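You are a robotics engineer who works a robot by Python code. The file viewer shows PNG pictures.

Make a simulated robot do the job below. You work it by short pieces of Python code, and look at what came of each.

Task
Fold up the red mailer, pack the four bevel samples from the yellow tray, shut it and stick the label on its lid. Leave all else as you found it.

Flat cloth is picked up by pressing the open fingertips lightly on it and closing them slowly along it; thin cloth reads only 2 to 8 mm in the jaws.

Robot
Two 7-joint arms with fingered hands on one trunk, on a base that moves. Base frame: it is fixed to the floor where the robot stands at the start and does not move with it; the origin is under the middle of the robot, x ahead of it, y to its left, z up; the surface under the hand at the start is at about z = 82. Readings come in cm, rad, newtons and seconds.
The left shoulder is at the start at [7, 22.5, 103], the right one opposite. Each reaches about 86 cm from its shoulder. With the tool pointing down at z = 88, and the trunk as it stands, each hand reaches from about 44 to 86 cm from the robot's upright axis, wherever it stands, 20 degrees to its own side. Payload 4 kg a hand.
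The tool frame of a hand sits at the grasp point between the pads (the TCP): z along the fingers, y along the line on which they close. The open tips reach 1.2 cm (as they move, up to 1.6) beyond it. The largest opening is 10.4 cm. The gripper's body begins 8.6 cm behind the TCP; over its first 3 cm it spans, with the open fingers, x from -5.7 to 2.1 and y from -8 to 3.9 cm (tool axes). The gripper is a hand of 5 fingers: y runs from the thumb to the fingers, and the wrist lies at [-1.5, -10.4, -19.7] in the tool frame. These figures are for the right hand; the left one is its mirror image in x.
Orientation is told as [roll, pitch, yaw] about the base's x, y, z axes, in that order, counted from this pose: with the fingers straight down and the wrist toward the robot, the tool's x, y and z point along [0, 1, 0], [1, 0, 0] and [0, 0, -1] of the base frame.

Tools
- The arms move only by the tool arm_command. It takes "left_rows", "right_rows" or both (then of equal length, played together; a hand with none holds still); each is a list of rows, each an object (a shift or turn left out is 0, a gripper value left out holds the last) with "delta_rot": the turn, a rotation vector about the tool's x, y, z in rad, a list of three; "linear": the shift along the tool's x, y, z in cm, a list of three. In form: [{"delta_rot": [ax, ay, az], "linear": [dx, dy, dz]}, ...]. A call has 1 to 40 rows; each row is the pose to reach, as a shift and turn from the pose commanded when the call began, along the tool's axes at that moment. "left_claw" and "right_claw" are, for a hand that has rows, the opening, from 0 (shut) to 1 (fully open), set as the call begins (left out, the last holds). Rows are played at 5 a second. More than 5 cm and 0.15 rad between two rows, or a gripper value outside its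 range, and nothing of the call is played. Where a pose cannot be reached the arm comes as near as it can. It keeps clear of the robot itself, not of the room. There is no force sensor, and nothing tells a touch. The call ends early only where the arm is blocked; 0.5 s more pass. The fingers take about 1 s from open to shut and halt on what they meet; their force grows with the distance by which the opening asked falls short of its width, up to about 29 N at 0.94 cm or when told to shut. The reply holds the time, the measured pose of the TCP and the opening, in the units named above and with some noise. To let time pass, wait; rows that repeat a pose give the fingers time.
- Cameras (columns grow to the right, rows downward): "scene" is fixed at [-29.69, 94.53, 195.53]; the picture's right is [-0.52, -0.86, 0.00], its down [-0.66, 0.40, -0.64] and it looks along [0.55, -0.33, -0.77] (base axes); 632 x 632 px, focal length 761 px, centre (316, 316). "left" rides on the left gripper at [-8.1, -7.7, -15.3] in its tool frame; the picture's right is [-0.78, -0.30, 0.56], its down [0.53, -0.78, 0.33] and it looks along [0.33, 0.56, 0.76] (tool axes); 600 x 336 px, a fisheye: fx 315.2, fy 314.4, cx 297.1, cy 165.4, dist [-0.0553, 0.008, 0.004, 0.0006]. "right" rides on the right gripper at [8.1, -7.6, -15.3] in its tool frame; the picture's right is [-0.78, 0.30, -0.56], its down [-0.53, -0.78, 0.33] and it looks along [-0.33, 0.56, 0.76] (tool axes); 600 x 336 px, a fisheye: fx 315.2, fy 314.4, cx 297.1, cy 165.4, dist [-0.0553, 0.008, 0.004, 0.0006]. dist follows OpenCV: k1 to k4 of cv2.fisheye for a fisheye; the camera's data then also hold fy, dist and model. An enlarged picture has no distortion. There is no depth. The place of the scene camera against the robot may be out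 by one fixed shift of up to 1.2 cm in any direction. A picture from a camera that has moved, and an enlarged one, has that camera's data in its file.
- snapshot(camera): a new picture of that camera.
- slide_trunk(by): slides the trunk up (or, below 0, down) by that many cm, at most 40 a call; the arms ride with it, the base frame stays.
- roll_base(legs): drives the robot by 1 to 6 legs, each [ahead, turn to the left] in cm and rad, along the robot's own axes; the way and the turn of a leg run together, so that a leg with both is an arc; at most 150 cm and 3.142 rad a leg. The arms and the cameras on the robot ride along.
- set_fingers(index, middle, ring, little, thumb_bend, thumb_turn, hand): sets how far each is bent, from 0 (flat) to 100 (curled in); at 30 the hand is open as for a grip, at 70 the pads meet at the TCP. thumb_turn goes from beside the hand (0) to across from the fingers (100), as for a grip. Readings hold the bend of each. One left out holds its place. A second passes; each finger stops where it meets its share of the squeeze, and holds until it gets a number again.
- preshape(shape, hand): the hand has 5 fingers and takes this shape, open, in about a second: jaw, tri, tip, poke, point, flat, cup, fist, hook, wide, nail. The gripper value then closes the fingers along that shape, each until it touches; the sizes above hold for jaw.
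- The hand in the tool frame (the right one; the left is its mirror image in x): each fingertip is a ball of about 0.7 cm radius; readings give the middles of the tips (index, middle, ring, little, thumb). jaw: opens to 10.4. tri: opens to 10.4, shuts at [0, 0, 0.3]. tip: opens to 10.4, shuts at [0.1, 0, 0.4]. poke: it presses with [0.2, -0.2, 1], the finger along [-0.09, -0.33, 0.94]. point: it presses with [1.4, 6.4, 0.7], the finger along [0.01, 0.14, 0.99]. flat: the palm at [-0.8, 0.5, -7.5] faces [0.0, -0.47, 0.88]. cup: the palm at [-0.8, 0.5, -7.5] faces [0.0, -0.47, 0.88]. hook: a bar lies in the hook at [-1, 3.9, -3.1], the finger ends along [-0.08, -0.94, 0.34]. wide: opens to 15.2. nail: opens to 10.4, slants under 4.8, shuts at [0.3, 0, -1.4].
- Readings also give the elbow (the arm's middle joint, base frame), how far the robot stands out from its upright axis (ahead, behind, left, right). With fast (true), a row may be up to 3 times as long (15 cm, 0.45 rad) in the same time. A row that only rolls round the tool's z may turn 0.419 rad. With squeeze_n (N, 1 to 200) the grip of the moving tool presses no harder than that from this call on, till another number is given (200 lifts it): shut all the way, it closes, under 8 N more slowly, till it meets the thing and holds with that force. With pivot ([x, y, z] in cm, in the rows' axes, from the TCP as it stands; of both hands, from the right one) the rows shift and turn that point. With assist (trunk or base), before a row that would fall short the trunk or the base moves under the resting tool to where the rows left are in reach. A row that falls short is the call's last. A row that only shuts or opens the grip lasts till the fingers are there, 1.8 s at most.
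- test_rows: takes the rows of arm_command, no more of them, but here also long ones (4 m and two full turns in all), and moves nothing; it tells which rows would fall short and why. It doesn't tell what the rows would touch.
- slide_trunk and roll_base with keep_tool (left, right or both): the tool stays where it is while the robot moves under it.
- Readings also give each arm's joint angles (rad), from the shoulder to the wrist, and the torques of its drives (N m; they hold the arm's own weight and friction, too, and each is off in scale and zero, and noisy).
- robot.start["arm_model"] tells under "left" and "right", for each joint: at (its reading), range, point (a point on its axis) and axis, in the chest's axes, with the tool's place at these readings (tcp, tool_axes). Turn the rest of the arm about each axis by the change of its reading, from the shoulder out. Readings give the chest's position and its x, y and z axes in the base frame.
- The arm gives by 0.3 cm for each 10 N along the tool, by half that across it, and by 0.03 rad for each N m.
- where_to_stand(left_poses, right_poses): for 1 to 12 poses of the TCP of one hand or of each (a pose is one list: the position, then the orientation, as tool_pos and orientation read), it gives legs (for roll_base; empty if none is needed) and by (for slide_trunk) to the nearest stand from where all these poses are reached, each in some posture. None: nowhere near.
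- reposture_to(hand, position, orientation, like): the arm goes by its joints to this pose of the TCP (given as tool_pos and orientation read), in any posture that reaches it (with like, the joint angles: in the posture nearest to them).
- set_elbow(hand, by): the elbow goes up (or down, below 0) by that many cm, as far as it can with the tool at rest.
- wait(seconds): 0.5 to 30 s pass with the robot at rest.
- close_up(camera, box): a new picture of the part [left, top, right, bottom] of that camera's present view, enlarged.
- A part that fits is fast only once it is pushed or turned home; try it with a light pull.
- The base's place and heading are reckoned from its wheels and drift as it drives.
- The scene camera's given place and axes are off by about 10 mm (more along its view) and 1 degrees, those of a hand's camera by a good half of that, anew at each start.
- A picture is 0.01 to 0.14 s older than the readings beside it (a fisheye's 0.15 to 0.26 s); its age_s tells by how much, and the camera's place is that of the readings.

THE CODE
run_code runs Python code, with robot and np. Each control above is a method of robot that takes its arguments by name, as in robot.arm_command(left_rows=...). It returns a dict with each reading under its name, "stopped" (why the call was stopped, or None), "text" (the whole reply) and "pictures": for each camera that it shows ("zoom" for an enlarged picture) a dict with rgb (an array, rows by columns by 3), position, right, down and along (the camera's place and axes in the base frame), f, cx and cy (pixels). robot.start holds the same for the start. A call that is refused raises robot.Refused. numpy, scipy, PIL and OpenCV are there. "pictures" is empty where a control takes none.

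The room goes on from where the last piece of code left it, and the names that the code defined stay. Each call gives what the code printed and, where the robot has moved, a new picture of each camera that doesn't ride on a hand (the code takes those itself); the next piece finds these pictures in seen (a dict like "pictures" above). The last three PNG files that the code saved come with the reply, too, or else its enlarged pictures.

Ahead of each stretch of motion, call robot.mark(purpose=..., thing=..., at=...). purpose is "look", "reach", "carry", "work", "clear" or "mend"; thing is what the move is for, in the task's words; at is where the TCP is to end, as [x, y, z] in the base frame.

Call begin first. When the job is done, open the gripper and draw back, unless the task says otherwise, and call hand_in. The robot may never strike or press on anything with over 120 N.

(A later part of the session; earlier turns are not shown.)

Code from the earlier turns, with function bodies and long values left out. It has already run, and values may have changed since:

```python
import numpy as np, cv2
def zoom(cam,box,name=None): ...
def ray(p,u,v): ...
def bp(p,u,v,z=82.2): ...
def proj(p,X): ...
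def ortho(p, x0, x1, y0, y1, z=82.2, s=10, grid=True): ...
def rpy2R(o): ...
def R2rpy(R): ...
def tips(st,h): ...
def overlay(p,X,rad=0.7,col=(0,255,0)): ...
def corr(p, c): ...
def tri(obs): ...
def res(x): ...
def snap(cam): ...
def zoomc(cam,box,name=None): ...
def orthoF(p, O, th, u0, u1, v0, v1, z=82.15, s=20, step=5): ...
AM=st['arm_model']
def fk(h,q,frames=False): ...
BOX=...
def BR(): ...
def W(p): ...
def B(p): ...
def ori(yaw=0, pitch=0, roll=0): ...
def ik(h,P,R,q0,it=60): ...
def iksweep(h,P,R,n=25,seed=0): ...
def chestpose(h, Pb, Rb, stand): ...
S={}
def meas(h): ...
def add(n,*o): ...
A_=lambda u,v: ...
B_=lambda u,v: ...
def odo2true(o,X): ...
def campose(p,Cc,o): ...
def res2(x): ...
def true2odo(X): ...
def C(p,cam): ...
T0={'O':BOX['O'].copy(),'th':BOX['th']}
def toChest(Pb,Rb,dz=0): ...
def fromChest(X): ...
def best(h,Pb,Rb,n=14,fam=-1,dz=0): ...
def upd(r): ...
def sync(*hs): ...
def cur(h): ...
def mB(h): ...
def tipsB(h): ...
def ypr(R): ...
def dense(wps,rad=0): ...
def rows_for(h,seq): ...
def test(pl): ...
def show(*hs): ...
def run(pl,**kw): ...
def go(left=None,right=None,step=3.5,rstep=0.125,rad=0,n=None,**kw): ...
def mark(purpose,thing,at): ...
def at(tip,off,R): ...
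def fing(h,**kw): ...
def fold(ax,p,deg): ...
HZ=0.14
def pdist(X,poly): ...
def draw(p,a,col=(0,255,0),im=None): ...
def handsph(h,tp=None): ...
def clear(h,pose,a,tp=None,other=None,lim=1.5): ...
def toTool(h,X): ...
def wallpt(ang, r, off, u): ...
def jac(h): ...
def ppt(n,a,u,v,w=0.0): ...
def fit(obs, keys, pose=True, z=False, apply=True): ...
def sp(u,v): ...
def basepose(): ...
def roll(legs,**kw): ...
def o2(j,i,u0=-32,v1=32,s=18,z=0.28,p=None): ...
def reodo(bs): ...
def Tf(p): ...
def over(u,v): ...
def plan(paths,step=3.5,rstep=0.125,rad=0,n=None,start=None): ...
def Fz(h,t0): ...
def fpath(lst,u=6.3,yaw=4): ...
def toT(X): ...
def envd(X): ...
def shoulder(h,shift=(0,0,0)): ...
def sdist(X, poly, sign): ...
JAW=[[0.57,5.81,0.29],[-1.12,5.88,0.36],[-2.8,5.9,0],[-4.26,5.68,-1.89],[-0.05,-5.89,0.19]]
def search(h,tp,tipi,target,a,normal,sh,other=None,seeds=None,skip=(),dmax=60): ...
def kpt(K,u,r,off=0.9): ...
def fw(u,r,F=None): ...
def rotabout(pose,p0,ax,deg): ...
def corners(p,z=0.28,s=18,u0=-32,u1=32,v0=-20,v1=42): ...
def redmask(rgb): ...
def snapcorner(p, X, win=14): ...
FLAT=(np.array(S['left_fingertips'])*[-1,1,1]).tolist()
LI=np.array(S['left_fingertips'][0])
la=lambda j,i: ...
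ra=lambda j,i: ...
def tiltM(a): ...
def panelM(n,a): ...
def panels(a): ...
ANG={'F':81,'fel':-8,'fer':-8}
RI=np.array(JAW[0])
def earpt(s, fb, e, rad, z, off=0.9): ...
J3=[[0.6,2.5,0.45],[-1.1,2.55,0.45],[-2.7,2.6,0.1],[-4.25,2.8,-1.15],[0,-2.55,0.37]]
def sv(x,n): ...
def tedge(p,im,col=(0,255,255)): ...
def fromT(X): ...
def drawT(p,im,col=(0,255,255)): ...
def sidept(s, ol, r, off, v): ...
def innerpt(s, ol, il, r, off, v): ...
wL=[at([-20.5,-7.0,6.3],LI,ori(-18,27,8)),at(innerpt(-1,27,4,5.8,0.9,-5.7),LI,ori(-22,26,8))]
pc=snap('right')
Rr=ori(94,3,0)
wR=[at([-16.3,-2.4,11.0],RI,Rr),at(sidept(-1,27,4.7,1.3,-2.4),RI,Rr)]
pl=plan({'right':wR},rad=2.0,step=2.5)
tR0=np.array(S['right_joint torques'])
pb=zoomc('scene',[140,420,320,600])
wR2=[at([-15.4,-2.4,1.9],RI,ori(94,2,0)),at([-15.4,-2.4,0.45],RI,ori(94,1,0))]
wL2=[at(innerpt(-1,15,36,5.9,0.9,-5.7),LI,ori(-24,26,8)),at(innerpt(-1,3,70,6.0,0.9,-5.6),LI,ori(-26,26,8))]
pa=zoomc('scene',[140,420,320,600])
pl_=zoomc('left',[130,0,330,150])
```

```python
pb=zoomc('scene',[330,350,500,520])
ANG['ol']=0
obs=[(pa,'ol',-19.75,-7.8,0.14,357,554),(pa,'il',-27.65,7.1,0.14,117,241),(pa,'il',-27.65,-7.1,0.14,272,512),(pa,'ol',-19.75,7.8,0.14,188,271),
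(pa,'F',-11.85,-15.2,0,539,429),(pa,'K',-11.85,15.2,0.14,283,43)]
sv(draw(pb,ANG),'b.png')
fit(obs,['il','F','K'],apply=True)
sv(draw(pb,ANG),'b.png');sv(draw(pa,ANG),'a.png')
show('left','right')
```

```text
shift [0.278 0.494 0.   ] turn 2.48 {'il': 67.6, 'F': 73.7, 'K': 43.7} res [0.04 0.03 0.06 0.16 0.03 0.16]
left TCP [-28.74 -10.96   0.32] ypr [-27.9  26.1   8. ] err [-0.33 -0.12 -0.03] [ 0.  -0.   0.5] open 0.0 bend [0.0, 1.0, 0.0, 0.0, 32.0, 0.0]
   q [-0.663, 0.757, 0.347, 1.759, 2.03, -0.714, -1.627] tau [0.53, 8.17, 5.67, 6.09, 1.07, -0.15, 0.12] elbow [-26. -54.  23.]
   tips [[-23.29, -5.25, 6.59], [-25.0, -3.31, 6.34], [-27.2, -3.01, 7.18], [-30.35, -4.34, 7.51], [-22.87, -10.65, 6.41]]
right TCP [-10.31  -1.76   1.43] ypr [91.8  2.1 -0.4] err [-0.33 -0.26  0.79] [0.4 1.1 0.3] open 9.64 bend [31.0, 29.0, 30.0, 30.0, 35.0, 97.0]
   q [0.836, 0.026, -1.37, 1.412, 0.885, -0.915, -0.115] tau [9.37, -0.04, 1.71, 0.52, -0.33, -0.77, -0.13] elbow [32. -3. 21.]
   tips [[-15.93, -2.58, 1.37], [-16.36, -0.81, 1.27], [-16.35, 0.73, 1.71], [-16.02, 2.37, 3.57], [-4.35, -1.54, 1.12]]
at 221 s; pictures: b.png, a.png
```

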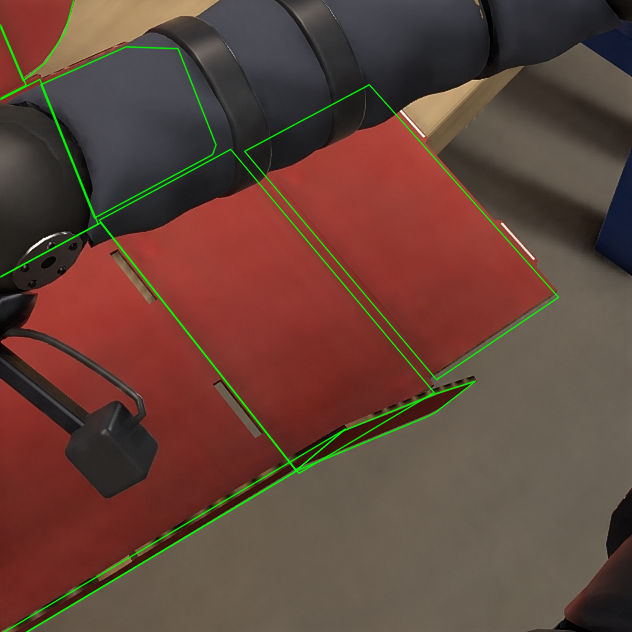

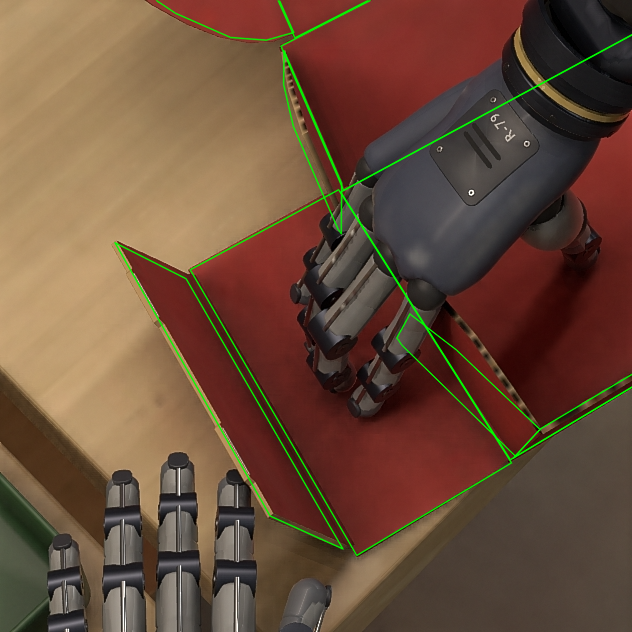

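```python
for il in(105,110,115,120):
    a=dict(ANG);a['il']=il;print(il,[c for c in clear('right',mB('right'),a) if c[0]=='il'])
wL=[at(innerpt(-1,0,il,r,0.85,-5.3),LI,ori(yw,26,rl)) for il,r,yw,rl in[(85,6.0,-30,9),(100,5.8,-32,11),(115,5.8,-34,13)]]
a=dict(ANG);a['il']=115
print(clear('left',wL[-1],a,tp=FLAT,other=(mB('right'),None)))
mark('work','red mailer left side wall',wL[-1][0])
go(left=wL,step=0.9)
show('left','right');print(Fz('right',tR0))
ANG['il']=113
pa=zoomc('scene',[150,450,300,600]);sv(draw(pa,ANG),'a.png')
pl_=snap('left');c=proj(pl_,W([-19.7,-7.5,0.5]))[0];print(c)
pl_=zoomc('left',[int(c[0]-45),max(0,int(c[1]-55)),int(c[0]+45),max(0,int(c[1]-55))+90]); sv(pl_['rgb'],'b.png')
```

```text
105 []
110 [('il', 'little', 1.3)]
115 [('il', 'little', 0.7)]
120 [('il', 'little', -0.0)]
[('il', 'indexT', 0.0), ('other index', 'indexT', 2.4)]
left TCP [-24.8  -10.14   0.38] ypr [-33.8  26.3  13.1] err [-0.17  0.05  0.02] [ 0.3 -0.1  0.2] open 0.0 bend [0.0, 1.0, 0.0, 0.0, 32.0, 0.0]
   q [-0.658, 0.728, 0.297, 1.841, 1.958, -0.7, -1.691] tau [0.97, 6.97, 4.4, 5.51, 0.79, -0.21, 0.01] elbow [-25. -54.  23.]
   tips [[-18.09, -5.41, 7.29], [-19.71, -3.15, 6.51], [-21.96, -2.76, 7.46], [-25.2, -3.78, 7.96], [-18.51, -10.74, 6.02]]
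right TCP [-10.13  -1.75   1.44] ypr [91.7  1.8 -0.4] err [-0.16 -0.25  0.8 ] [0.4 0.8 0.2] open 9.54 bend [31.0, 30.0, 30.0, 30.0, 36.0, 97.0]
   q [0.838, 0.024, -1.37, 1.412, 0.883, -0.922, -0.11] tau [9.48, -0.82, 1.61, 1.18, -0.35, -0.43, -0.15] elbow [32. -3. 21.]
   tips [[-15.76, -2.56, 1.36], [-16.03, -0.75, 1.23], [-16.18, 0.75, 1.69], [-15.86, 2.38, 3.55], [-4.23, -1.55, 1.12]]
11.5
[317.474 142.897]
at 224 s; pictures: scene, a.png, b.png
```

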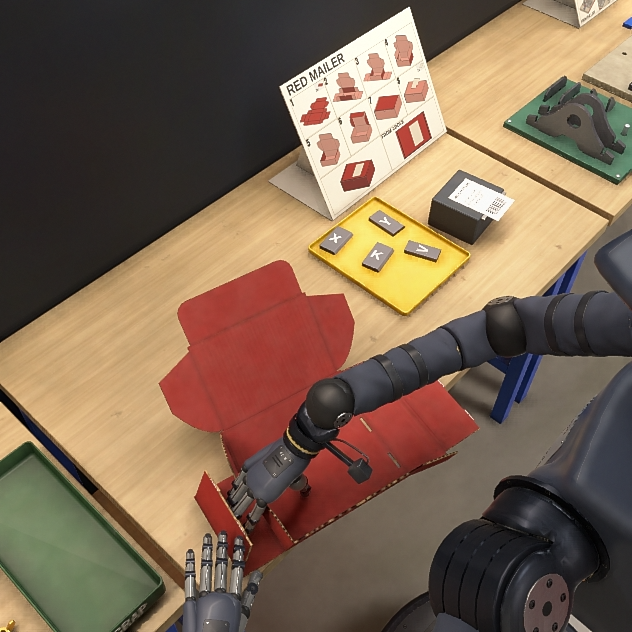

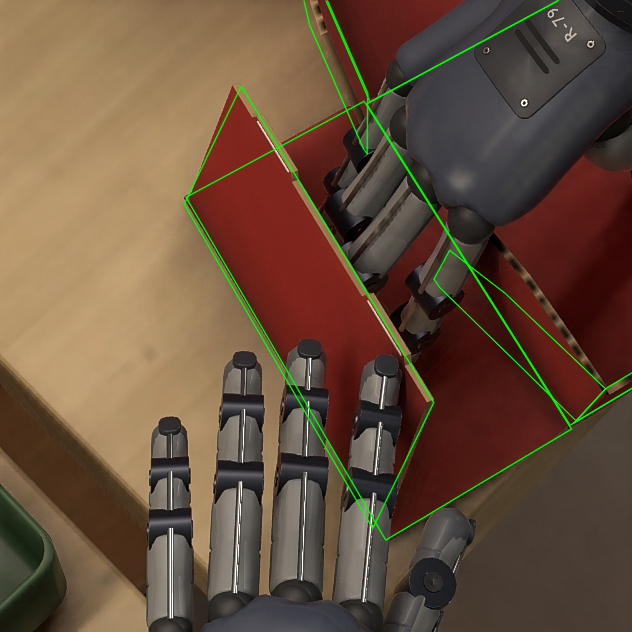

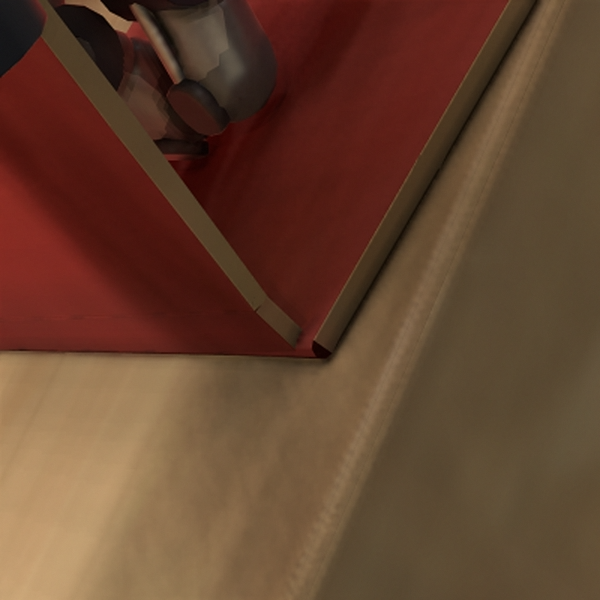

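```python
wL=[at([-21.5,-5.5,7.3],LI,ori(-36,24,8)),at([-25.5,-5.8,7.0],LI,ori(-40,22,4))]
mark('clear','red mailer left side wall',wL[-1][0])
go(left=wL,step=2.2)
ANG['il']=62
RRing=np.array(JAW[2]);RT=np.array(JAW[4])
Rp=ori(101.7,0,0)
wR=[at([-16.0,-2.6,10.0],RI,ori(93,2,0)),at([-14.5,-2.4,11.8],RI,ori(94,2,0)),at([-8.5,-0.5,11.5],RI,ori(98,1,0)),at([6.7,5.0,3.0],RT,Rp)]
pl=plan({'right':wR},rad=2.0,step=3.0)
for p in pl['right']: print(p[0].round(1),clear('right',p,ANG,tp=JAW,other=(mB('left'),FLAT),lim=0.5))
print(test(pl)[:60])
mark('mend','red mailer',wR[-1][0])
run(pl);show('left','right')
pa=zoomc('scene',[150,400,350,600]);sv(draw(pa,ANG),'a.png')
pl_=snap('left');sv(draw(pl_,ANG),'b.png')
```

```text
[-10.   -1.5   1.6] [('base', 'thumbT', 0.2), ('fel', 'index', -0.7), ('kel', 'little', 0.4), ('ol', 'middleT', 0.1)]
[-10.   -1.6   3.6] [('fel', 'index', -0.0)]
[-10.1  -1.6   6.2] []
[-10.1  -1.7   8.8] []
[-9.1 -1.5 11.2] []
[-6.7 -0.6 11.8] []
[-4.2  0.3 11.7] []
[-2.3  1.3 10.3] []
[-1.2  2.1  8.1] []
[-0.2  2.9  5.7] []
[0.6 3.5 4. ] []
[0.9 3.8 3.2] []
every row is in reach
right fingertips at the last pose, as 
left TCP [-31.84 -10.95   1.21] ypr [-39.6  22.2   4.5] err [-0.04  0.02 -0.1 ] [0.5 0.3 0.4] open 0.0 bend [1.0, 2.0, 0.0, 0.0, 32.0, 0.0]
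   q [-0.532, 0.908, 0.307, 1.576, 2.091, -0.984, -1.649] tau [2.57, 10.7, 5.99, 3.8, 1.0, -0.08, 0.07] elbow [-30. -50.  25.]
   tips [[-25.66, -5.85, 6.57], [-26.66, -3.6, 6.25], [-28.8, -2.87, 7.38], [-32.16, -3.52, 7.75], [-26.04, -11.23, 7.38]]
right TCP [1.14 3.68 3.11] ypr [101.4   0.2  -0.1] err [ 0.2  -0.07 -0.08] [ 0.   0.2 -0.3] open 10.26 bend [31.0, 30.0, 30.0, 30.0, 30.0, 97.0]
   q [0.876, 0.319, -1.281, 1.567, 1.211, -1.007, -0.499] tau [15.06, -1.45, 6.17, 3.52, 0.23, 0.78, 0.08] elbow [41. -1. 23.]
   tips [[-4.26, 1.94, 2.87], [-4.83, 3.68, 2.72], [-5.24, 5.13, 3.17], [-5.26, 6.79, 5.03], [6.92, 4.78, 2.86]]
at 230 s; pictures: scene, a.png, b.png
```

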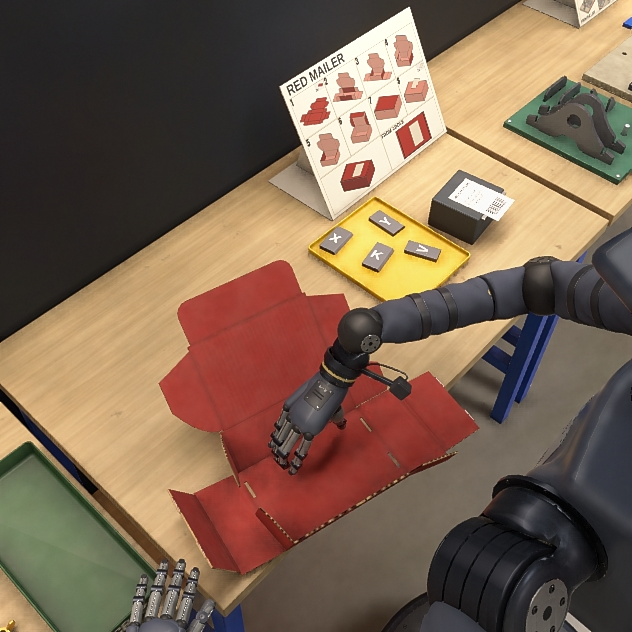

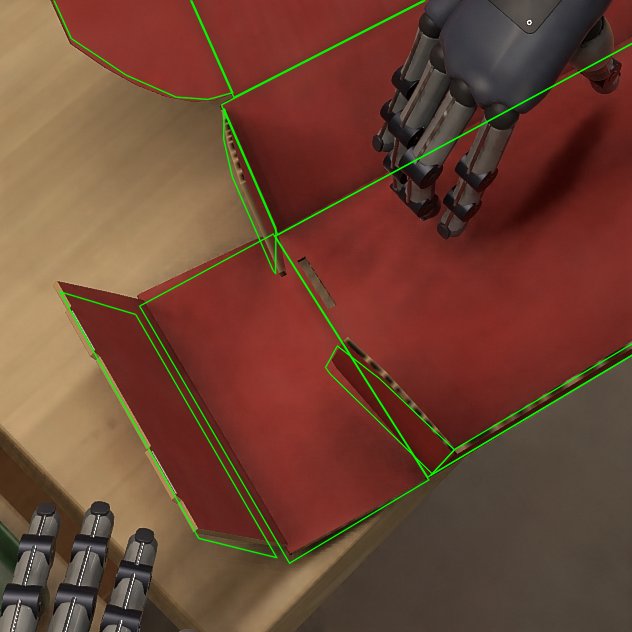

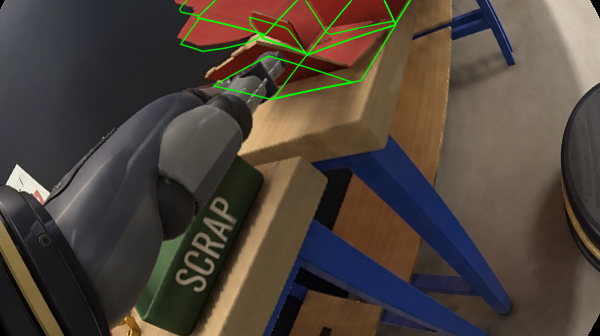

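```python
P0=at([6.7,7.85,1.55],RT,Rp)
wR=[at([6.7,6.6,1.6],RT,Rp),P0]+[rotabout(P0,[-9,3,0],[0,0,1],d) for d in(3,6.5,10)]
pl=plan({'right':wR},step=0.9)
print(test(pl)[:40])
mark('mend','red mailer',wR[-1][0])
run(pl);show('right')
pa=zoomc('scene',[150,400,350,600]);sv(pa['rgb'],'a.png')
pb=zoomc('scene',[330,330,500,500]);sv(pb['rgb'],'b.png')
```

```text
every row is in reach
right fingertips a
right TCP [0.08 8.03 2.12] ypr [111.8  -0.1   0.1] err [-0.08 -0.24  0.38] [-0.  -0.1  0.1] open 10.26 bend [31.0, 30.0, 30.0, 30.0, 30.0, 97.0]
   q [0.935, 0.204, -1.248, 1.257, 1.426, -1.087, -0.911] tau [17.12, -2.3, 5.84, 4.08, 0.6, 0.44, -0.07] elbow [37.  0. 24.]
   tips [[-4.92, 5.34, 1.86], [-5.79, 6.96, 1.7], [-6.46, 8.3, 2.15], [-6.78, 9.94, 4.01], [5.61, 10.27, 1.96]]
at 232 s; pictures: scene, a.png, b.png
```

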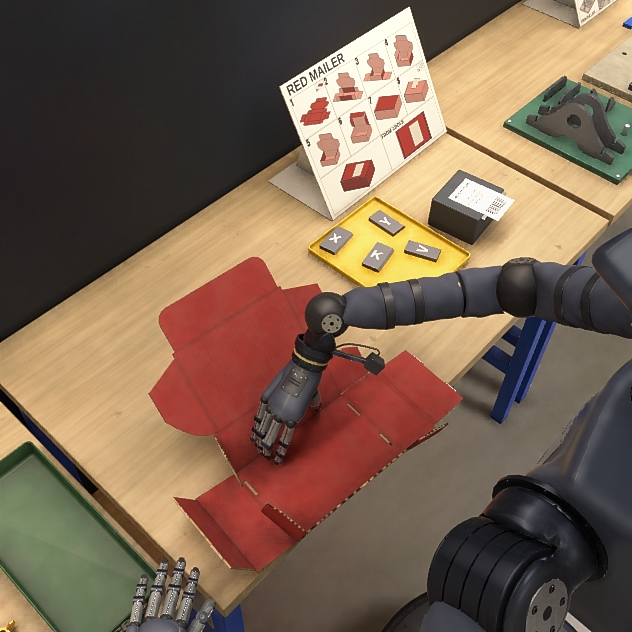

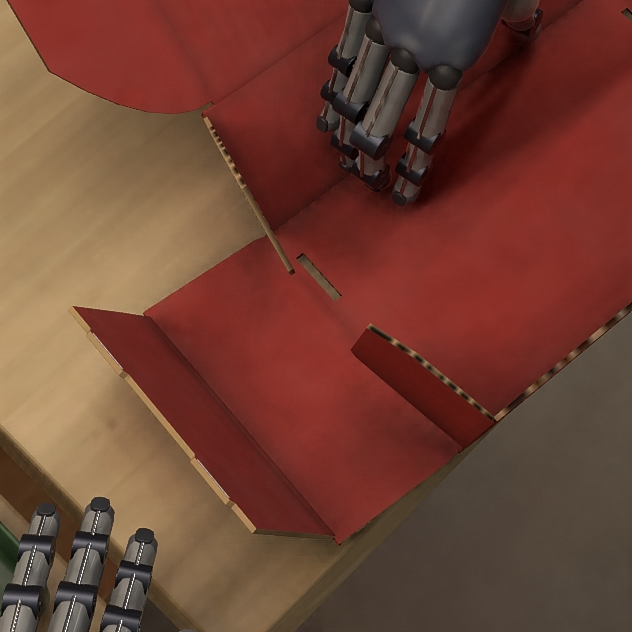

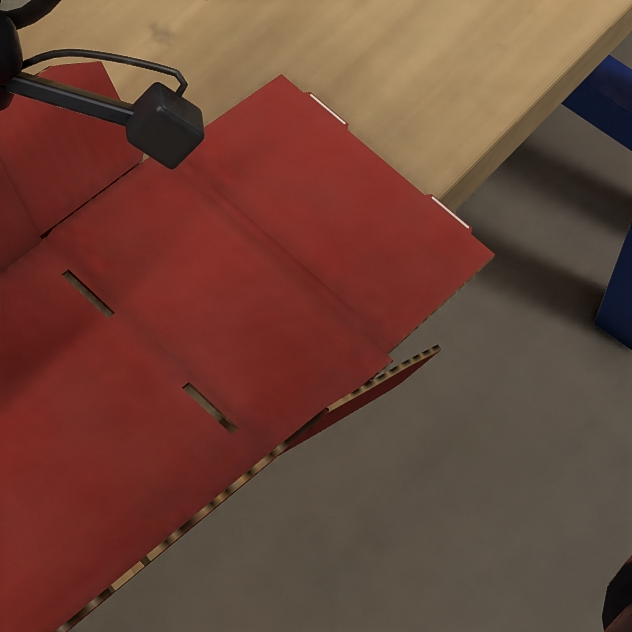

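```python
ANG['ol']=5;ANG['il']=55
obs=[(pa,'ol',-19.75,7.8,0.14,146,315),(pa,'ol',-19.75,-7.8,0.14,340,543),(pa,'il',-27.65,7.1,0.14,76,307),(pa,'il',-27.65,-7.1,0.14,257,530),
(pa,'base',-11.25,5.6,0.14,303,253),(pa,'base',-11.25,2.4,0.14,341,294),
(pb,'ir',27.65,-7.1,0.14,494,255),(pb,'ir',27.65,7.1,0.14,281,74),(pb,'or',19.75,-7.8,0.14,393,360),(pb,'base',11.25,-2.4,0.14,182,387),(pb,'base',11.7,-2.4,0.14,189,382),(pb,'base',11.25,5.6,0.14,61,274),(pb,'base',11.7,5.6,0.14,69,269),
(pa,'F',-11.85,-15.2,0,496,418),(pb,'fer',19.05,-13.45,0,439,347),(pa,'K',-11.85,15.2,0.14,206,116),(pa,'kel',-19.05,8.35,0,292,272),(pa,'fel',-19.05,-13.45,0,370,326),(pb,'ker',19.05,13.45,0.14,101,62)]
fit(obs,['ol','il','F','fer','K','kel','fel','ir','ker'],apply=True)
show('left','right')
for u in(-20,-12,0,12,20,27): print(u,'overhang',round(-13.38+0.017*Tf([u,-7.8,0])[0]-Tf([u,-7.8,0])[1],2))
print(Tf([0,0,0]),np.degrees(BOX['th']-T0['th']))
JAW=np.array(JAW);J3=np.array(J3)
def tipsAt(fb,tb=30):
    t=JAW+(J3-JAW)*(fb-30)/26;t[4]=(JAW+(J3-JAW)*(tb-30)/26)[4];return t
for K,fb,pt in[(42,30,8),(88,47,24)]:
  a=dict(ANG);a['K']=K
  for yw,rl in[(0,30),(0,40),(-15,30),(-15,40),(15,35),(15,45)]:
    R=ori(yw,pt,rl);P=at([15,1,1.1],RT,R);tp=tipsAt(fb)
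    print(K,yw,rl,(P[0]+tp@R.T).round(1)[:4].tolist(),clear('right',P,a,tp=tp,lim=0.8))
```

```text
shift [1.145 2.03  0.   ] turn 8.97 {'ol': 5.3, 'il': 56.4, 'F': 71.9, 'fer': -7.5, 'K': 48.5, 'kel': 73.3, 'fel': 75.9, 'ir': 2.8, 'ker': -1.6} res [0.08 0.06 0.08 0.07 0.1  0.13 0.04 0.04 0.06 0.06 0.07 0.13 0.1  0.07 0.02 0.14 0.02 0.03 0.04]
left TCP [-34.3   -7.88   1.2 ] ypr [-48.5  22.2   4.5] err [-0.04  0.02 -0.11] [0.5 0.2 0.4] open 0.0 bend [1.0, 1.0, 0.0, 0.0, 32.0, 0.0]
   q [-0.532, 0.908, 0.307, 1.576, 2.091, -0.984, -1.649] tau [2.8, 10.41, 5.99, 3.76, 1.03, -0.08, 0.08] elbow [-39. -47.  25.]
   tips [[-27.41, -3.8, 6.56], [-28.07, -1.43, 6.69], [-30.04, -0.37, 7.37], [-33.46, -0.49, 7.74], [-28.62, -9.06, 7.37]]
right TCP [0.19 5.89 2.12] ypr [102.8  -0.1   0.1] err [-0.12 -0.23  0.38] [-0.  -0.1  0.1] open 10.26 bend [31.0, 30.0, 30.0, 30.0, 30.0, 97.0]
   q [0.935, 0.204, -1.248, 1.257, 1.426, -1.087, -0.911] tau [17.12, -2.3, 5.84, 4.08, 0.6, 0.44, -0.07] elbow [36. -8. 24.]
   tips [[-5.17, 4.02, 1.86], [-5.78, 5.74, 1.7], [-6.23, 7.18, 2.15], [-6.29, 8.85, 4.01], [6.0, 7.24, 1.96]]
-20 overhang 0.08
-12 overhang 0.84
0 overhang 1.98
12 overhang 3.12
20 overhang 3.88
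27 overhang 4.55
[-1.368 -7.619  0.   ] -4.480754874385375
42 0 30 [[15.2, 12.6, 2.7], [16.7, 12.7, 1.8], [18.3, 12.6, 1.3], [20.5, 12.2, 2.2]] [('ker', 'middleT', -0.9), ('or', 'thumbT', 0.4), ('table', 'thumbT', 0.4)]
42 0 40 [[15.5, 12.6, 2.7], [16.8, 12.7, 1.5], [18.3, 12.6, 0.7], [20.6, 12.2, 1.2]] [('ker', 'middleT', -0.7), ('or', 'thumbT', 0.4), ('table', 'ringT', 0.0)]
42 -15 30 [[18.2, 12.1, 2.7], [19.6, 11.9, 1.8], [21.2, 11.4, 1.3], [23.2, 10.4, 2.2]] [('ker', 'indexT', -0.7), ('or', 'thumbT', 0.4), ('table', 'thumbT', 0.4)]
42 -15 40 [[18.5, 12.1, 2.7], [19.7, 11.8, 1.5], [21.2, 11.4, 0.7], [23.3, 10.3, 1.2]] [('ker', 'indexT', -0.8), ('or', 'thumbT', 0.4), ('table', 'ringT', 0.0)]
42 15 35 [[12.4, 12.3, 2.7], [13.6, 12.7, 1.7], [15.2, 13.1, 1.0], [17.5, 13.2, 1.7]] [('K', 'indexT', 0.2), ('ker', 'ring', -0.8), ('or', 'thumbT', 0.4), ('table', 'ringT', 0.3)]
42 15 45 [[12.6, 12.4, 2.6], [13.7, 12.7, 1.4], [15.1, 13.1, 0.4], [17.5, 13.2, 0.7]] [('K', 'indexT', 0.5), ('ker', 'indexT', -1.0), ('or', 'thumbT', 0.4), ('table', 'ringT', -0.3)]
88 0 30 [[16.3, 9.8, 4.6], [17.8, 9.9, 3.8], [19.3, 9.7, 3.2], [21.3, 9.2, 3.7]] [('ker', 'middle', 0.5), ('or', 'thumbT', 0.4), ('table', 'thumbT', 0.4)]
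88 0 40 [[16.9, 9.8, 4.3], [18.2, 9.9, 3.2], [19.6, 9.7, 2.5], [21.7, 9.2, 2.5]] [('ker', 'index', 0.6), ('or', 'thumbT', 0.4), ('table', 'thumbT', 0.4)]
88 -15 30 [[18.5, 9.2, 4.6], [20.0, 8.8, 3.8], [21.5, 8.3, 3.2], [23.2, 7.3, 3.7]] [('ker', 'indexT', 0.0), ('or', 'thumbT', 0.4), ('table', 'thumbT', 0.4)]
88 -15 40 [[19.1, 9.0, 4.3], [20.4, 8.7, 3.2], [21.8, 8.2, 2.5], [23.6, 7.2, 2.5]] [('ker', 'indexT', 0.1), ('or', 'thumbT', 0.4), ('table', 'thumbT', 0.4)]
88 15 35 [[14.3, 9.9, 4.5], [15.6, 10.3, 3.5], [17.1, 10.6, 2.9], [19.2, 10.6, 3.1]] [('or', 'thumbT', 0.4), ('table', 'thumbT', 0.4)]
88 15 45 [[14.8, 10.1, 4.2], [16.0, 10.4, 3.0], [17.3, 10.7, 2.1], [19.4, 10.7, 1.9]] [('or', 'thumbT', 0.4), ('table', 'thumbT', 0.4)]
at 232 s; pictures: none, as the robot has not moved
```

```python
pc=zoomc('scene',[130,230,330,430]);sv(draw(pc,ANG),'a.png')
print(np.array(AM['right']['range']).round(2).tolist())
e0=ppt('T',ANG,2,37.15);print(e0)
for P_,lab in[([2,8.3,27.3],'end'),([2,e0[1]-3.5,e0[2]-2.5],'start')]:
  for yw,pt,rl in[(0,0,0),(0,0,20),(0,0,40),(0,10,20),(10,5,30)]:
    b=best('right',np.array(P_),ori(yw,pt,rl),n=8)
    print(lab,yw,pt,rl,[(round(x[0],2),x[1].round(2).tolist(),x[2].round(0).tolist()) for x in b[:1]])
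```

```text
[[-1.15, 2.97], [-0.4, 2.57], [-2.57, 2.57], [0.03, 2.51], [-2.86, 2.86], [-2.01, 2.01], [-3.0, 3.0]]
[ 2.33  27.977 21.477]
end 0 0 0 [(np.float64(0.02), [1.2, 0.06, -1.06, 1.77, 0.54, -1.99, 1.25], [31.0, -4.0, 32.0])]
end 0 0 20 [(np.float64(0.27), [1.07, 0.21, -0.96, 1.94, 0.58, -1.74, 1.39], [36.0, -5.0, 28.0])]
end 0 0 40 [(np.float64(0.46), [0.89, 0.36, -0.87, 2.05, 0.59, -1.41, 1.49], [41.0, -9.0, 24.0])]
end 0 10 20 [(np.float64(0.24), [0.99, 0.19, -0.99, 2.03, 0.33, -1.77, 1.39], [35.0, -7.0, 26.0])]
end 10 5 30 [(np.float64(0.49), [0.96, 0.33, -0.9, 2.02, 0.62, -1.46, 1.31], [40.0, -8.0, 26.0])]
start 0 0 0 [(np.float64(0.37), [1.19, -0.03, -1.04, 1.09, 0.44, -1.45, 0.95], [28.0, -4.0, 32.0])]
start 0 0 20 [(np.float64(0.53), [1.08, 0.13, -0.95, 1.27, 0.57, -1.24, 1.05], [33.0, -5.0, 29.0])]
start 0 0 40 [(np.float64(0.65), [0.96, 0.25, -0.89, 1.35, 0.72, -0.95, 1.11], [37.0, -7.0, 26.0])]
start 0 10 20 [(np.float64(0.53), [0.97, 0.12, -0.91, 1.4, 0.3, -1.22, 1.14], [33.0, -7.0, 26.0])]
start 10 5 30 [(np.float64(0.62), [1.01, 0.22, -0.91, 1.32, 0.72, -1.01, 0.92], [36.0, -6.0, 27.0])]
at 232 s; pictures: a.png
```

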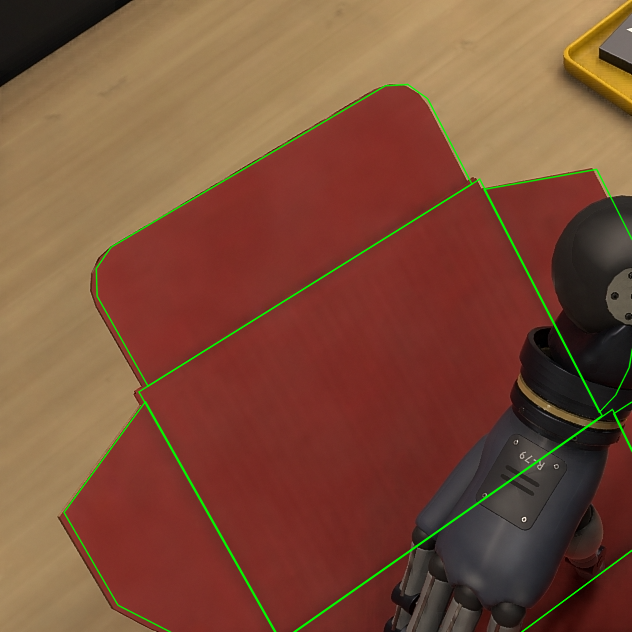

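```python
def edge(K,u=0):
    a=dict(ANG);a['K']=K;return ppt('T',a,u,37.15)
Rt=ori(0,0,30)
e=edge(48.5,-0.5)
wR=[(np.array([0.6,4.0,6.5]),ori(98,0,0)),(np.array([1.0,9,18]),ori(55,0,12)),at(e+[0,0.5,4.2],RI,ori(5,0,28)),at(e+[0,2.2,1.5],RI,Rt),at(e+[0,2.0,-1.8],RI,Rt)]
pl=plan({'right':wR},rad=2.5,step=3.5)
for p in pl['right']: print(p[0].round(1),clear('right',p,ANG,tp=JAW,lim=1.0))
print(test(pl)[:40])
```

```text
[0.4 5.6 2.8] []
[0.5 4.7 5.1] []
[0.6 4.6 7.9] []
[0.7 5.4 9.6] []
[ 0.8  6.1 11.4] []
[ 0.8  6.9 13.2] []
[ 0.9  7.7 15. ] []
[ 1.   8.4 16.7] []
[ 1.   9.6 18.2] []
[ 1.  11.3 19.3] []
[ 1.  13.1 20.3] []
[ 1.  14.9 21.3] []
[ 1.  16.7 22.3] []
[ 1.  18.5 23.3] []
[ 1.  20.3 24.3] []
[ 0.9 22.1 25.1] []
[ 0.6 23.9 23.3] []
[ 0.5 24.2 20.9] [('T', 'middleT', 0.6)]
[ 0.5 24.2 19.7] [('T', 'little', 0.2)]
every row is in reach
right fingertips a
at 232 s; pictures: scene
```

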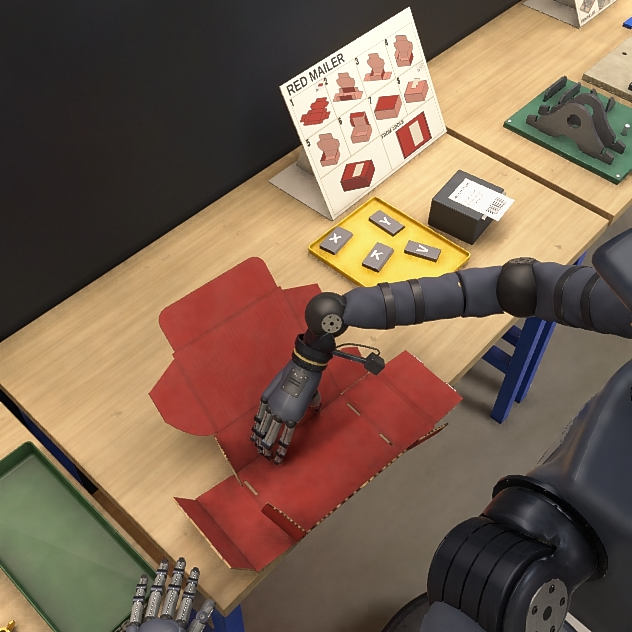

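```python
pl=plan({'right':wR[:3]},rad=2.5,step=3.5)
mark('reach','red mailer lid',wR[2][0])
run(pl);show('right')
pa=zoomc('scene',[130,230,430,530]);sv(draw(pa,ANG),'a.png')
pc=snap('right');sv(draw(pc,ANG),'c.png')
```

```text
right TCP [ 1.1  22.64 25.62] ypr [ 5.2 -0.1 27.8] err [ 0.13 -0.11 -0.08] [-0.  -0.2  0.2] open 10.26 bend [31.0, 30.0, 30.0, 30.0, 30.0, 97.0]
   q [1.176, 0.22, -0.97, 1.384, 0.796, -1.211, 1.073] tau [19.87, -0.85, 6.11, 2.38, -0.39, 0.75, -0.01] elbow [36. -4. 32.]
   tips [[-0.09, 28.19, 25.68], [1.42, 28.54, 24.7], [2.94, 28.8, 24.4], [5.28, 28.7, 25.28], [1.58, 16.7, 25.47]]
at 236 s; pictures: scene, a.png, c.png
```

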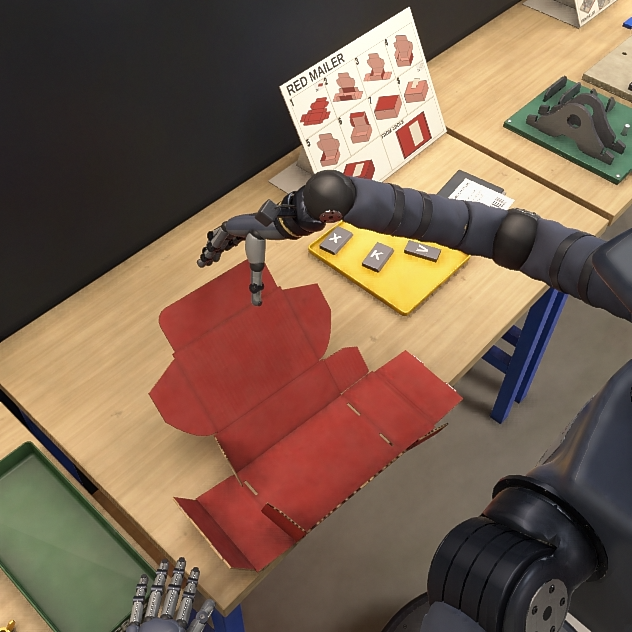

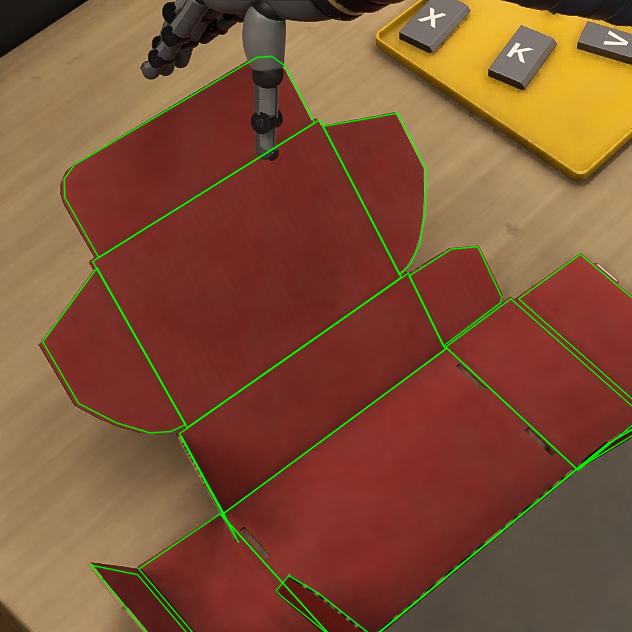

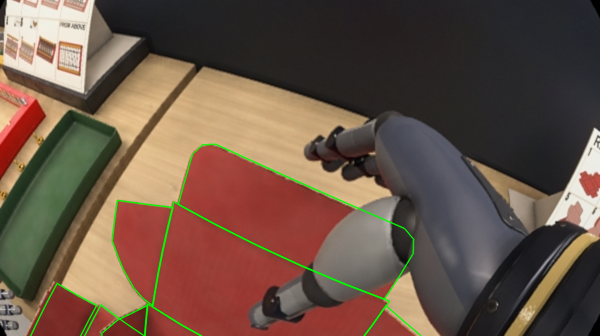

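```python
wR2=[wR[3],wR[4]]+[at(edge(K,-0.5)+[0,dv,dz],RI,Rt) for K,dv,dz in[(55,1.0,-2.0),(63,1.0,-2.1),(71,1.1,-2.2),(79,1.2,-2.2)]]
pl=plan({'right':wR2},rad=1.0,step=2.0)
print(test(pl)[:40], wR2[-1][0])
mark('work','red mailer back wall',wR2[-1][0])
run(pl);show('right')
ANG['K']=79
pa=zoomc('scene',[130,280,450,600]);sv(draw(pa,ANG),'a.png')
pc=snap('left');sv(draw(pc,ANG),'c.png')
```

```text
every row is in reach
right fingertips a [ 0.583  9.707 26.64 ]
right TCP [ 0.56  9.6  26.44] ypr [ 0.4  0.4 29.7] err [-0.02 -0.1  -0.2 ] [ 0.3 -0.3  0.2] open 10.26 bend [31.0, 30.0, 30.0, 30.0, 30.0, 97.0]
   q [1.045, 0.295, -0.998, 1.937, 0.604, -1.503, 1.478] tau [14.86, -0.9, 5.45, 2.39, -0.19, 0.38, 0.06] elbow [39. -6. 28.]
   tips [[-0.15, 15.24, 26.57], [1.36, 15.46, 25.53], [2.88, 15.59, 25.18], [5.13, 15.36, 26.07], [0.53, 3.75, 26.19]]
at 239 s; pictures: scene, a.png, c.png
```

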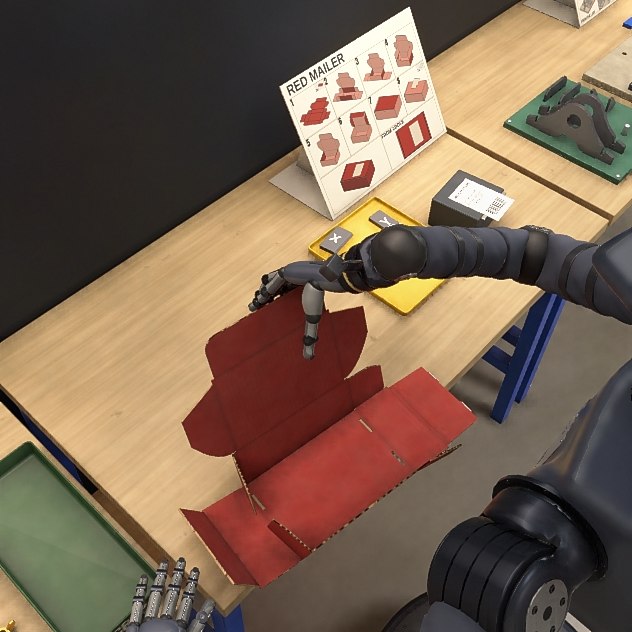

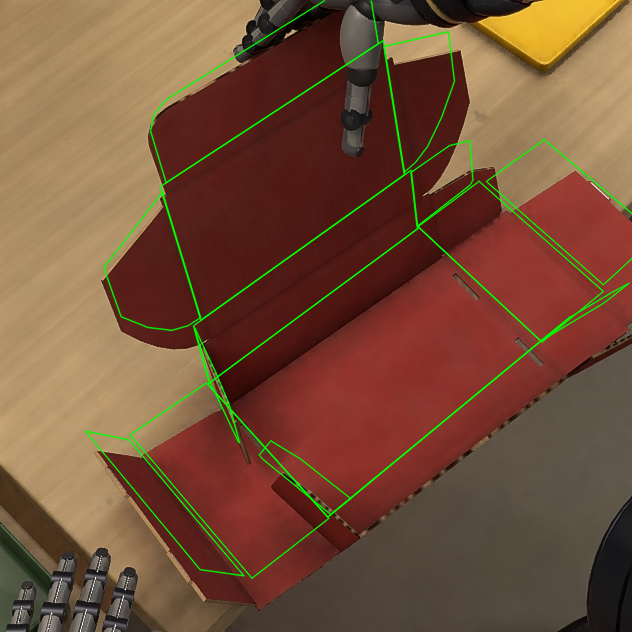

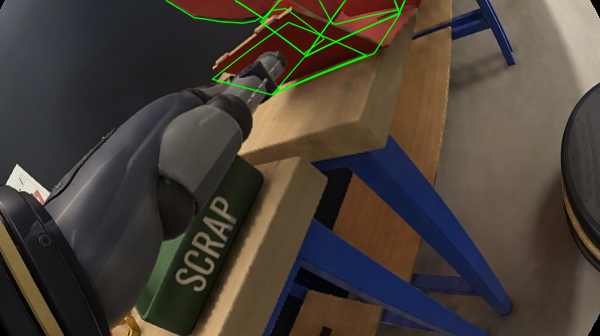

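```python
pa=zoomc('scene',[165,410,345,590]);sv(pa['rgb'],'a.png')
pb=zoomc('scene',[320,300,500,480]);sv(pb['rgb'],'b.png')
pc=snap('right');sv(pc['rgb'],'c.png')
```

```text
at 239 s; pictures: a.png, b.png, c.png
```

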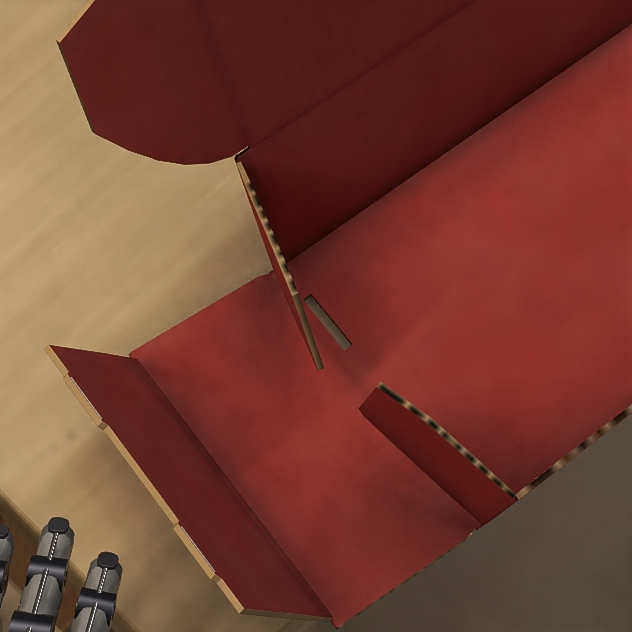

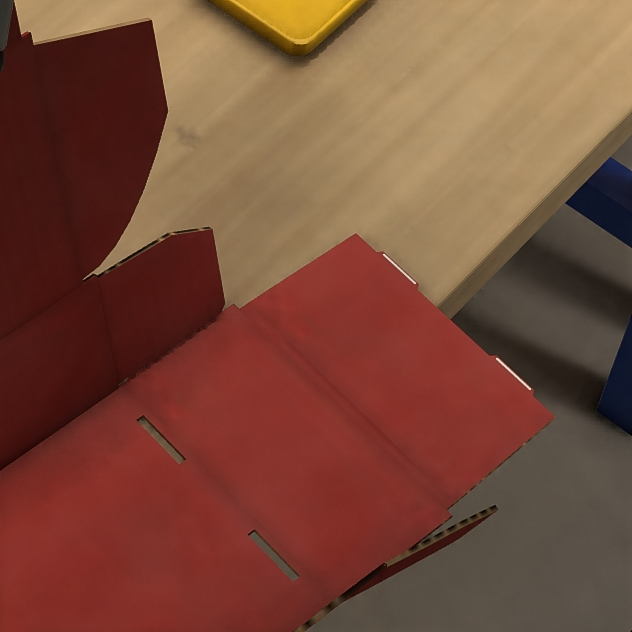

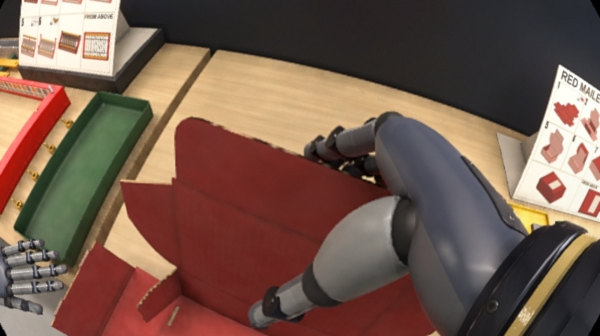

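```python
ANG['K']=70
obs=[(pa,'ol',-19.75,7.8,0.14,132,356),(pa,'ol',-19.75,-7.8,0.14,337,628),(pa,'il',-27.65,7.1,0.14,52,346),(pa,'il',-27.65,-7.1,0.14,244,610),
(pa,'base',-11.25,5.6,0.14,312,294),(pa,'base',-11.25,2.4,0.14,352,346),
(pb,'ir',27.65,-7.1,0.14,553,418),(pb,'ir',27.65,7.1,0.14,357,234),(pb,'or',19.75,-7.8,0.14,452,516),(pb,'or',19.75,7.8,0.14,233,304),(pb,'base',11.25,-2.4,0.14,247,534),(pb,'base',11.7,-2.4,0.14,255,529),(pb,'base',11.25,5.6,0.14,136,420),(pb,'base',11.7,5.6,0.14,144,415),
(pa,'F',-11.85,-15.2,0,517,497),(pb,'fer',19.05,-13.45,0,496,508),(pa,'K',-11.85,15.2,0.14,240,157),(pa,'kel',-19.05,8.35,0,320,368),(pa,'fel',-19.05,-13.45,0,380,384),(pb,'ker',19.05,13.45,0.14,212,228),
(pa,'fl',-17.6,27.25,0.14,59,42),(pb,'fr',17.6,27.25,0.14,151,20),(pc,'fl',-17.6,27.25,0.14,121,181),(pc,'L',-11.1,30.2,0.14,174,178),(pc,'base',-11.47,4,0.14,174,316),(pc,'il',-27.65,7.1,0.14,95,244)]
b0=dict(BOX);a0=dict(ANG)
fit(obs,['ol','il','F','fer','K','kel','fel','ker','L','fl','fr','pit'],z=True,apply=False)
fit(obs,['ol','il','F','fer','K','kel','fel','ker','L','fl','fr'],apply=True)
show('left','right')
for u in(-20,-12,0,12,20,27): print(u,'overhang',round(-13.38+0.017*Tf([u,-7.8,0])[0]-Tf([u,-7.8,0])[1],2))
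print(Tf([0,0,0]),np.degrees(BOX['th']-T0['th']),edge(ANG['K']))
sv(draw(pc,ANG),'c.png')
```

```text
shift [-0.705 -3.315 -0.112] turn -2.53 {'ol': 7.4, 'il': 54.7, 'F': 73.1, 'fer': -8.1, 'K': 70.3, 'kel': 73.3, 'fel': 76.4, 'ker': -0.5, 'L': 1.2, 'fl': 5.8, 'fr': -1.1, 'pit': 0.4} res [0.05 0.09 0.09 0.18 0.06 0.15 0.04 0.14 0.07 0.09 0.04 0.08 0.12 0.12 0.11 0.02 0.06 0.01 0.01 0.09 0.3  0.04 0.2  0.12 0.15 0.4 ]
shift [-0.717 -3.338  0.   ] turn -2.54 {'ol': 7.1, 'il': 55.1, 'F': 72.6, 'fer': -8.2, 'K': 70.5, 'kel': 73.3, 'fel': 76.3, 'ker': -0.5, 'L': 1.4, 'fl': 5.9, 'fr': -1.0} res [0.04 0.08 0.08 0.14 0.06 0.14 0.08 0.13 0.03 0.11 0.02 0.07 0.13 0.13 0.13 0.06 0.07 0.02 0.01 0.1  0.29 0.03 0.2  0.12 0.15 0.42]
left TCP [-33.21  -6.05   1.2 ] ypr [-46.   22.2   4.5] err [-0.05  0.02 -0.11] [0.5 0.2 0.4] open 0.0 bend [1.0, 1.0, 0.0, 0.0, 32.0, 0.0]
   q [-0.531, 0.908, 0.305, 1.576, 2.091, -0.986, -1.651] tau [2.5, 9.99, 5.96, 3.94, 1.02, -0.07, 0.09] elbow [-36. -45.  25.]
   tips [[-26.5, -1.67, 6.56], [-27.28, 0.67, 6.69], [-29.29, 1.64, 7.37], [-32.7, 1.37, 7.74], [-27.48, -6.98, 7.37]]
right TCP [ 0.85 12.96 26.44] ypr [ 2.9  0.4 29.7] err [-0.02 -0.1  -0.2 ] [ 0.4 -0.2  0.2] open 10.26 bend [31.0, 30.0, 30.0, 30.0, 30.0, 97.0]
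   q [1.045, 0.295, -0.998, 1.937, 0.604, -1.503, 1.478] tau [14.86, -0.9, 5.45, 2.39, -0.19, 0.38, 0.06] elbow [40. -1. 28.]
   tips [[-0.1, 18.56, 26.57], [1.39, 18.84, 25.53], [2.91, 19.04, 25.18], [5.16, 18.91, 26.07], [1.08, 7.11, 26.19]]
-20 overhang 2.37
-12 overhang 3.48
0 overhang 5.15
12 overhang 6.82
20 overhang 7.93
27 overhang 8.9
[ -2.488 -10.844   0.   ] -7.016585934502561 [ 0.432 16.991 28.117]
at 239 s; pictures: c.png
```

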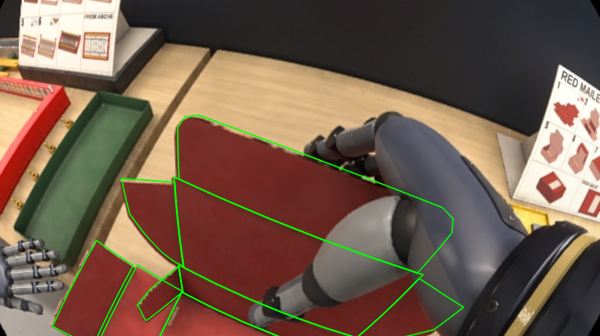

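```python
a=dict(ANG);a['K']=89;a['L']=1.0
Pf=(ppt('T',a,0.8,34.7),ori(0,0,30));print(Pf[0])
HG=[0,7.65,HZ]
P0=rotabout(Pf,HG,[1,0,0],-19.5);print(P0[0],ypr(P0[1]))
pl=plan({'right':[P0]},step=1.5);print(test(pl)[:40])
mark('reach','red mailer lid',P0[0])
run(pl)
go(right=[P0],n=5,right_claw=0)
show('right');tR0=np.array(S['right_joint torques'])
pa=zoomc('scene',[130,280,480,630]);sv(draw(pa,ANG),'a.png')
pc=snap('right');sv(draw(pc,ANG),'c.png')
```

```text
[ 1.218  7.783 27.173]
[ 1.218 16.799 25.578] [-10.908 -22.24   28.12 ]
every row is in reach
right fingertips a
right TCP [ 1.14 16.68 25.54] ypr [-10.6 -21.9  28.1] err [-0.08 -0.12 -0.04] [ 0.3 -0.   0.1] open 2.46 bend [48.0, 71.0, 59.0, 48.0, 79.0, 100.0]
   q [1.117, 0.22, -0.906, 1.593, 0.906, -1.553, 1.396] tau [18.09, -1.05, 6.1, 3.04, -0.38, 0.82, 0.14] elbow [37.  0. 30.]
   tips [[0.29, 19.36, 24.08], [1.98, 16.52, 24.58], [3.43, 18.26, 23.54], [5.39, 19.91, 23.28], [0.73, 17.16, 25.85]]
at 246 s; pictures: scene, a.png, c.png
```

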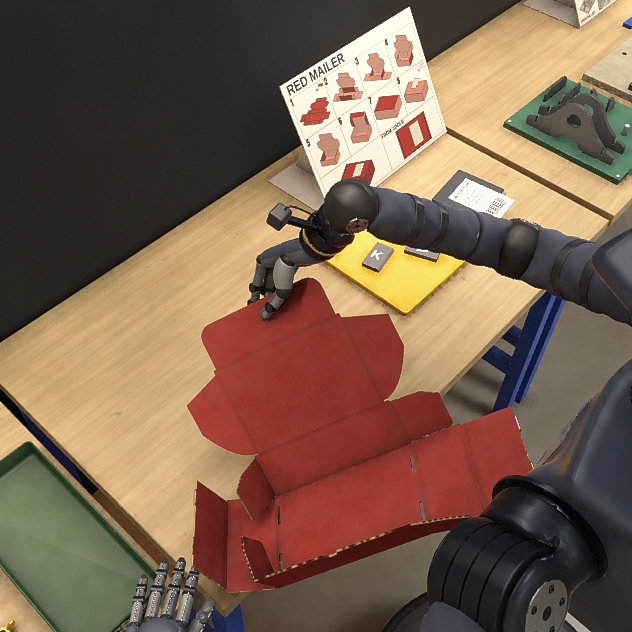

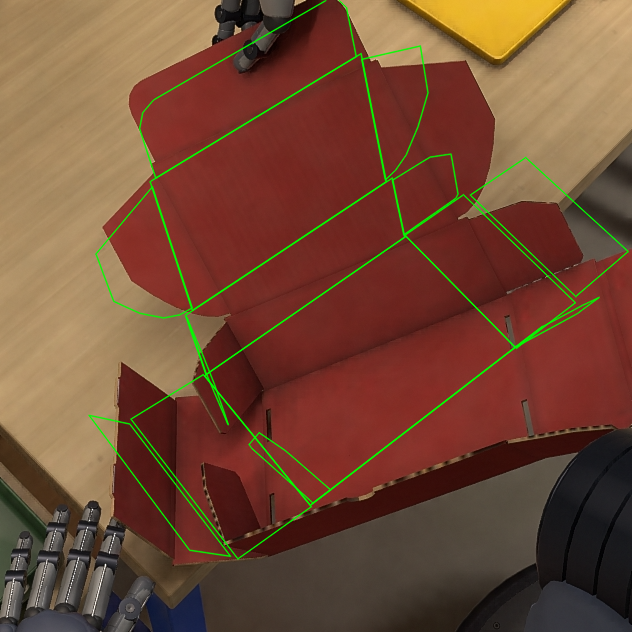

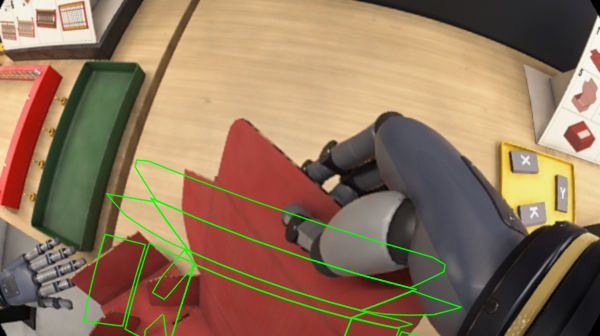

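```python
pa=zoomc('scene',[170,420,370,620]);sv(pa['rgb'],'a.png')
pb=zoomc('scene',[340,340,560,560]);sv(pb['rgb'],'b.png')
pd=zoomc('scene',[180,250,420,490]);
pl_=snap('left');sv(pl_['rgb'],'c.png')
```

```text
at 246 s; pictures: a.png, b.png, c.png
```

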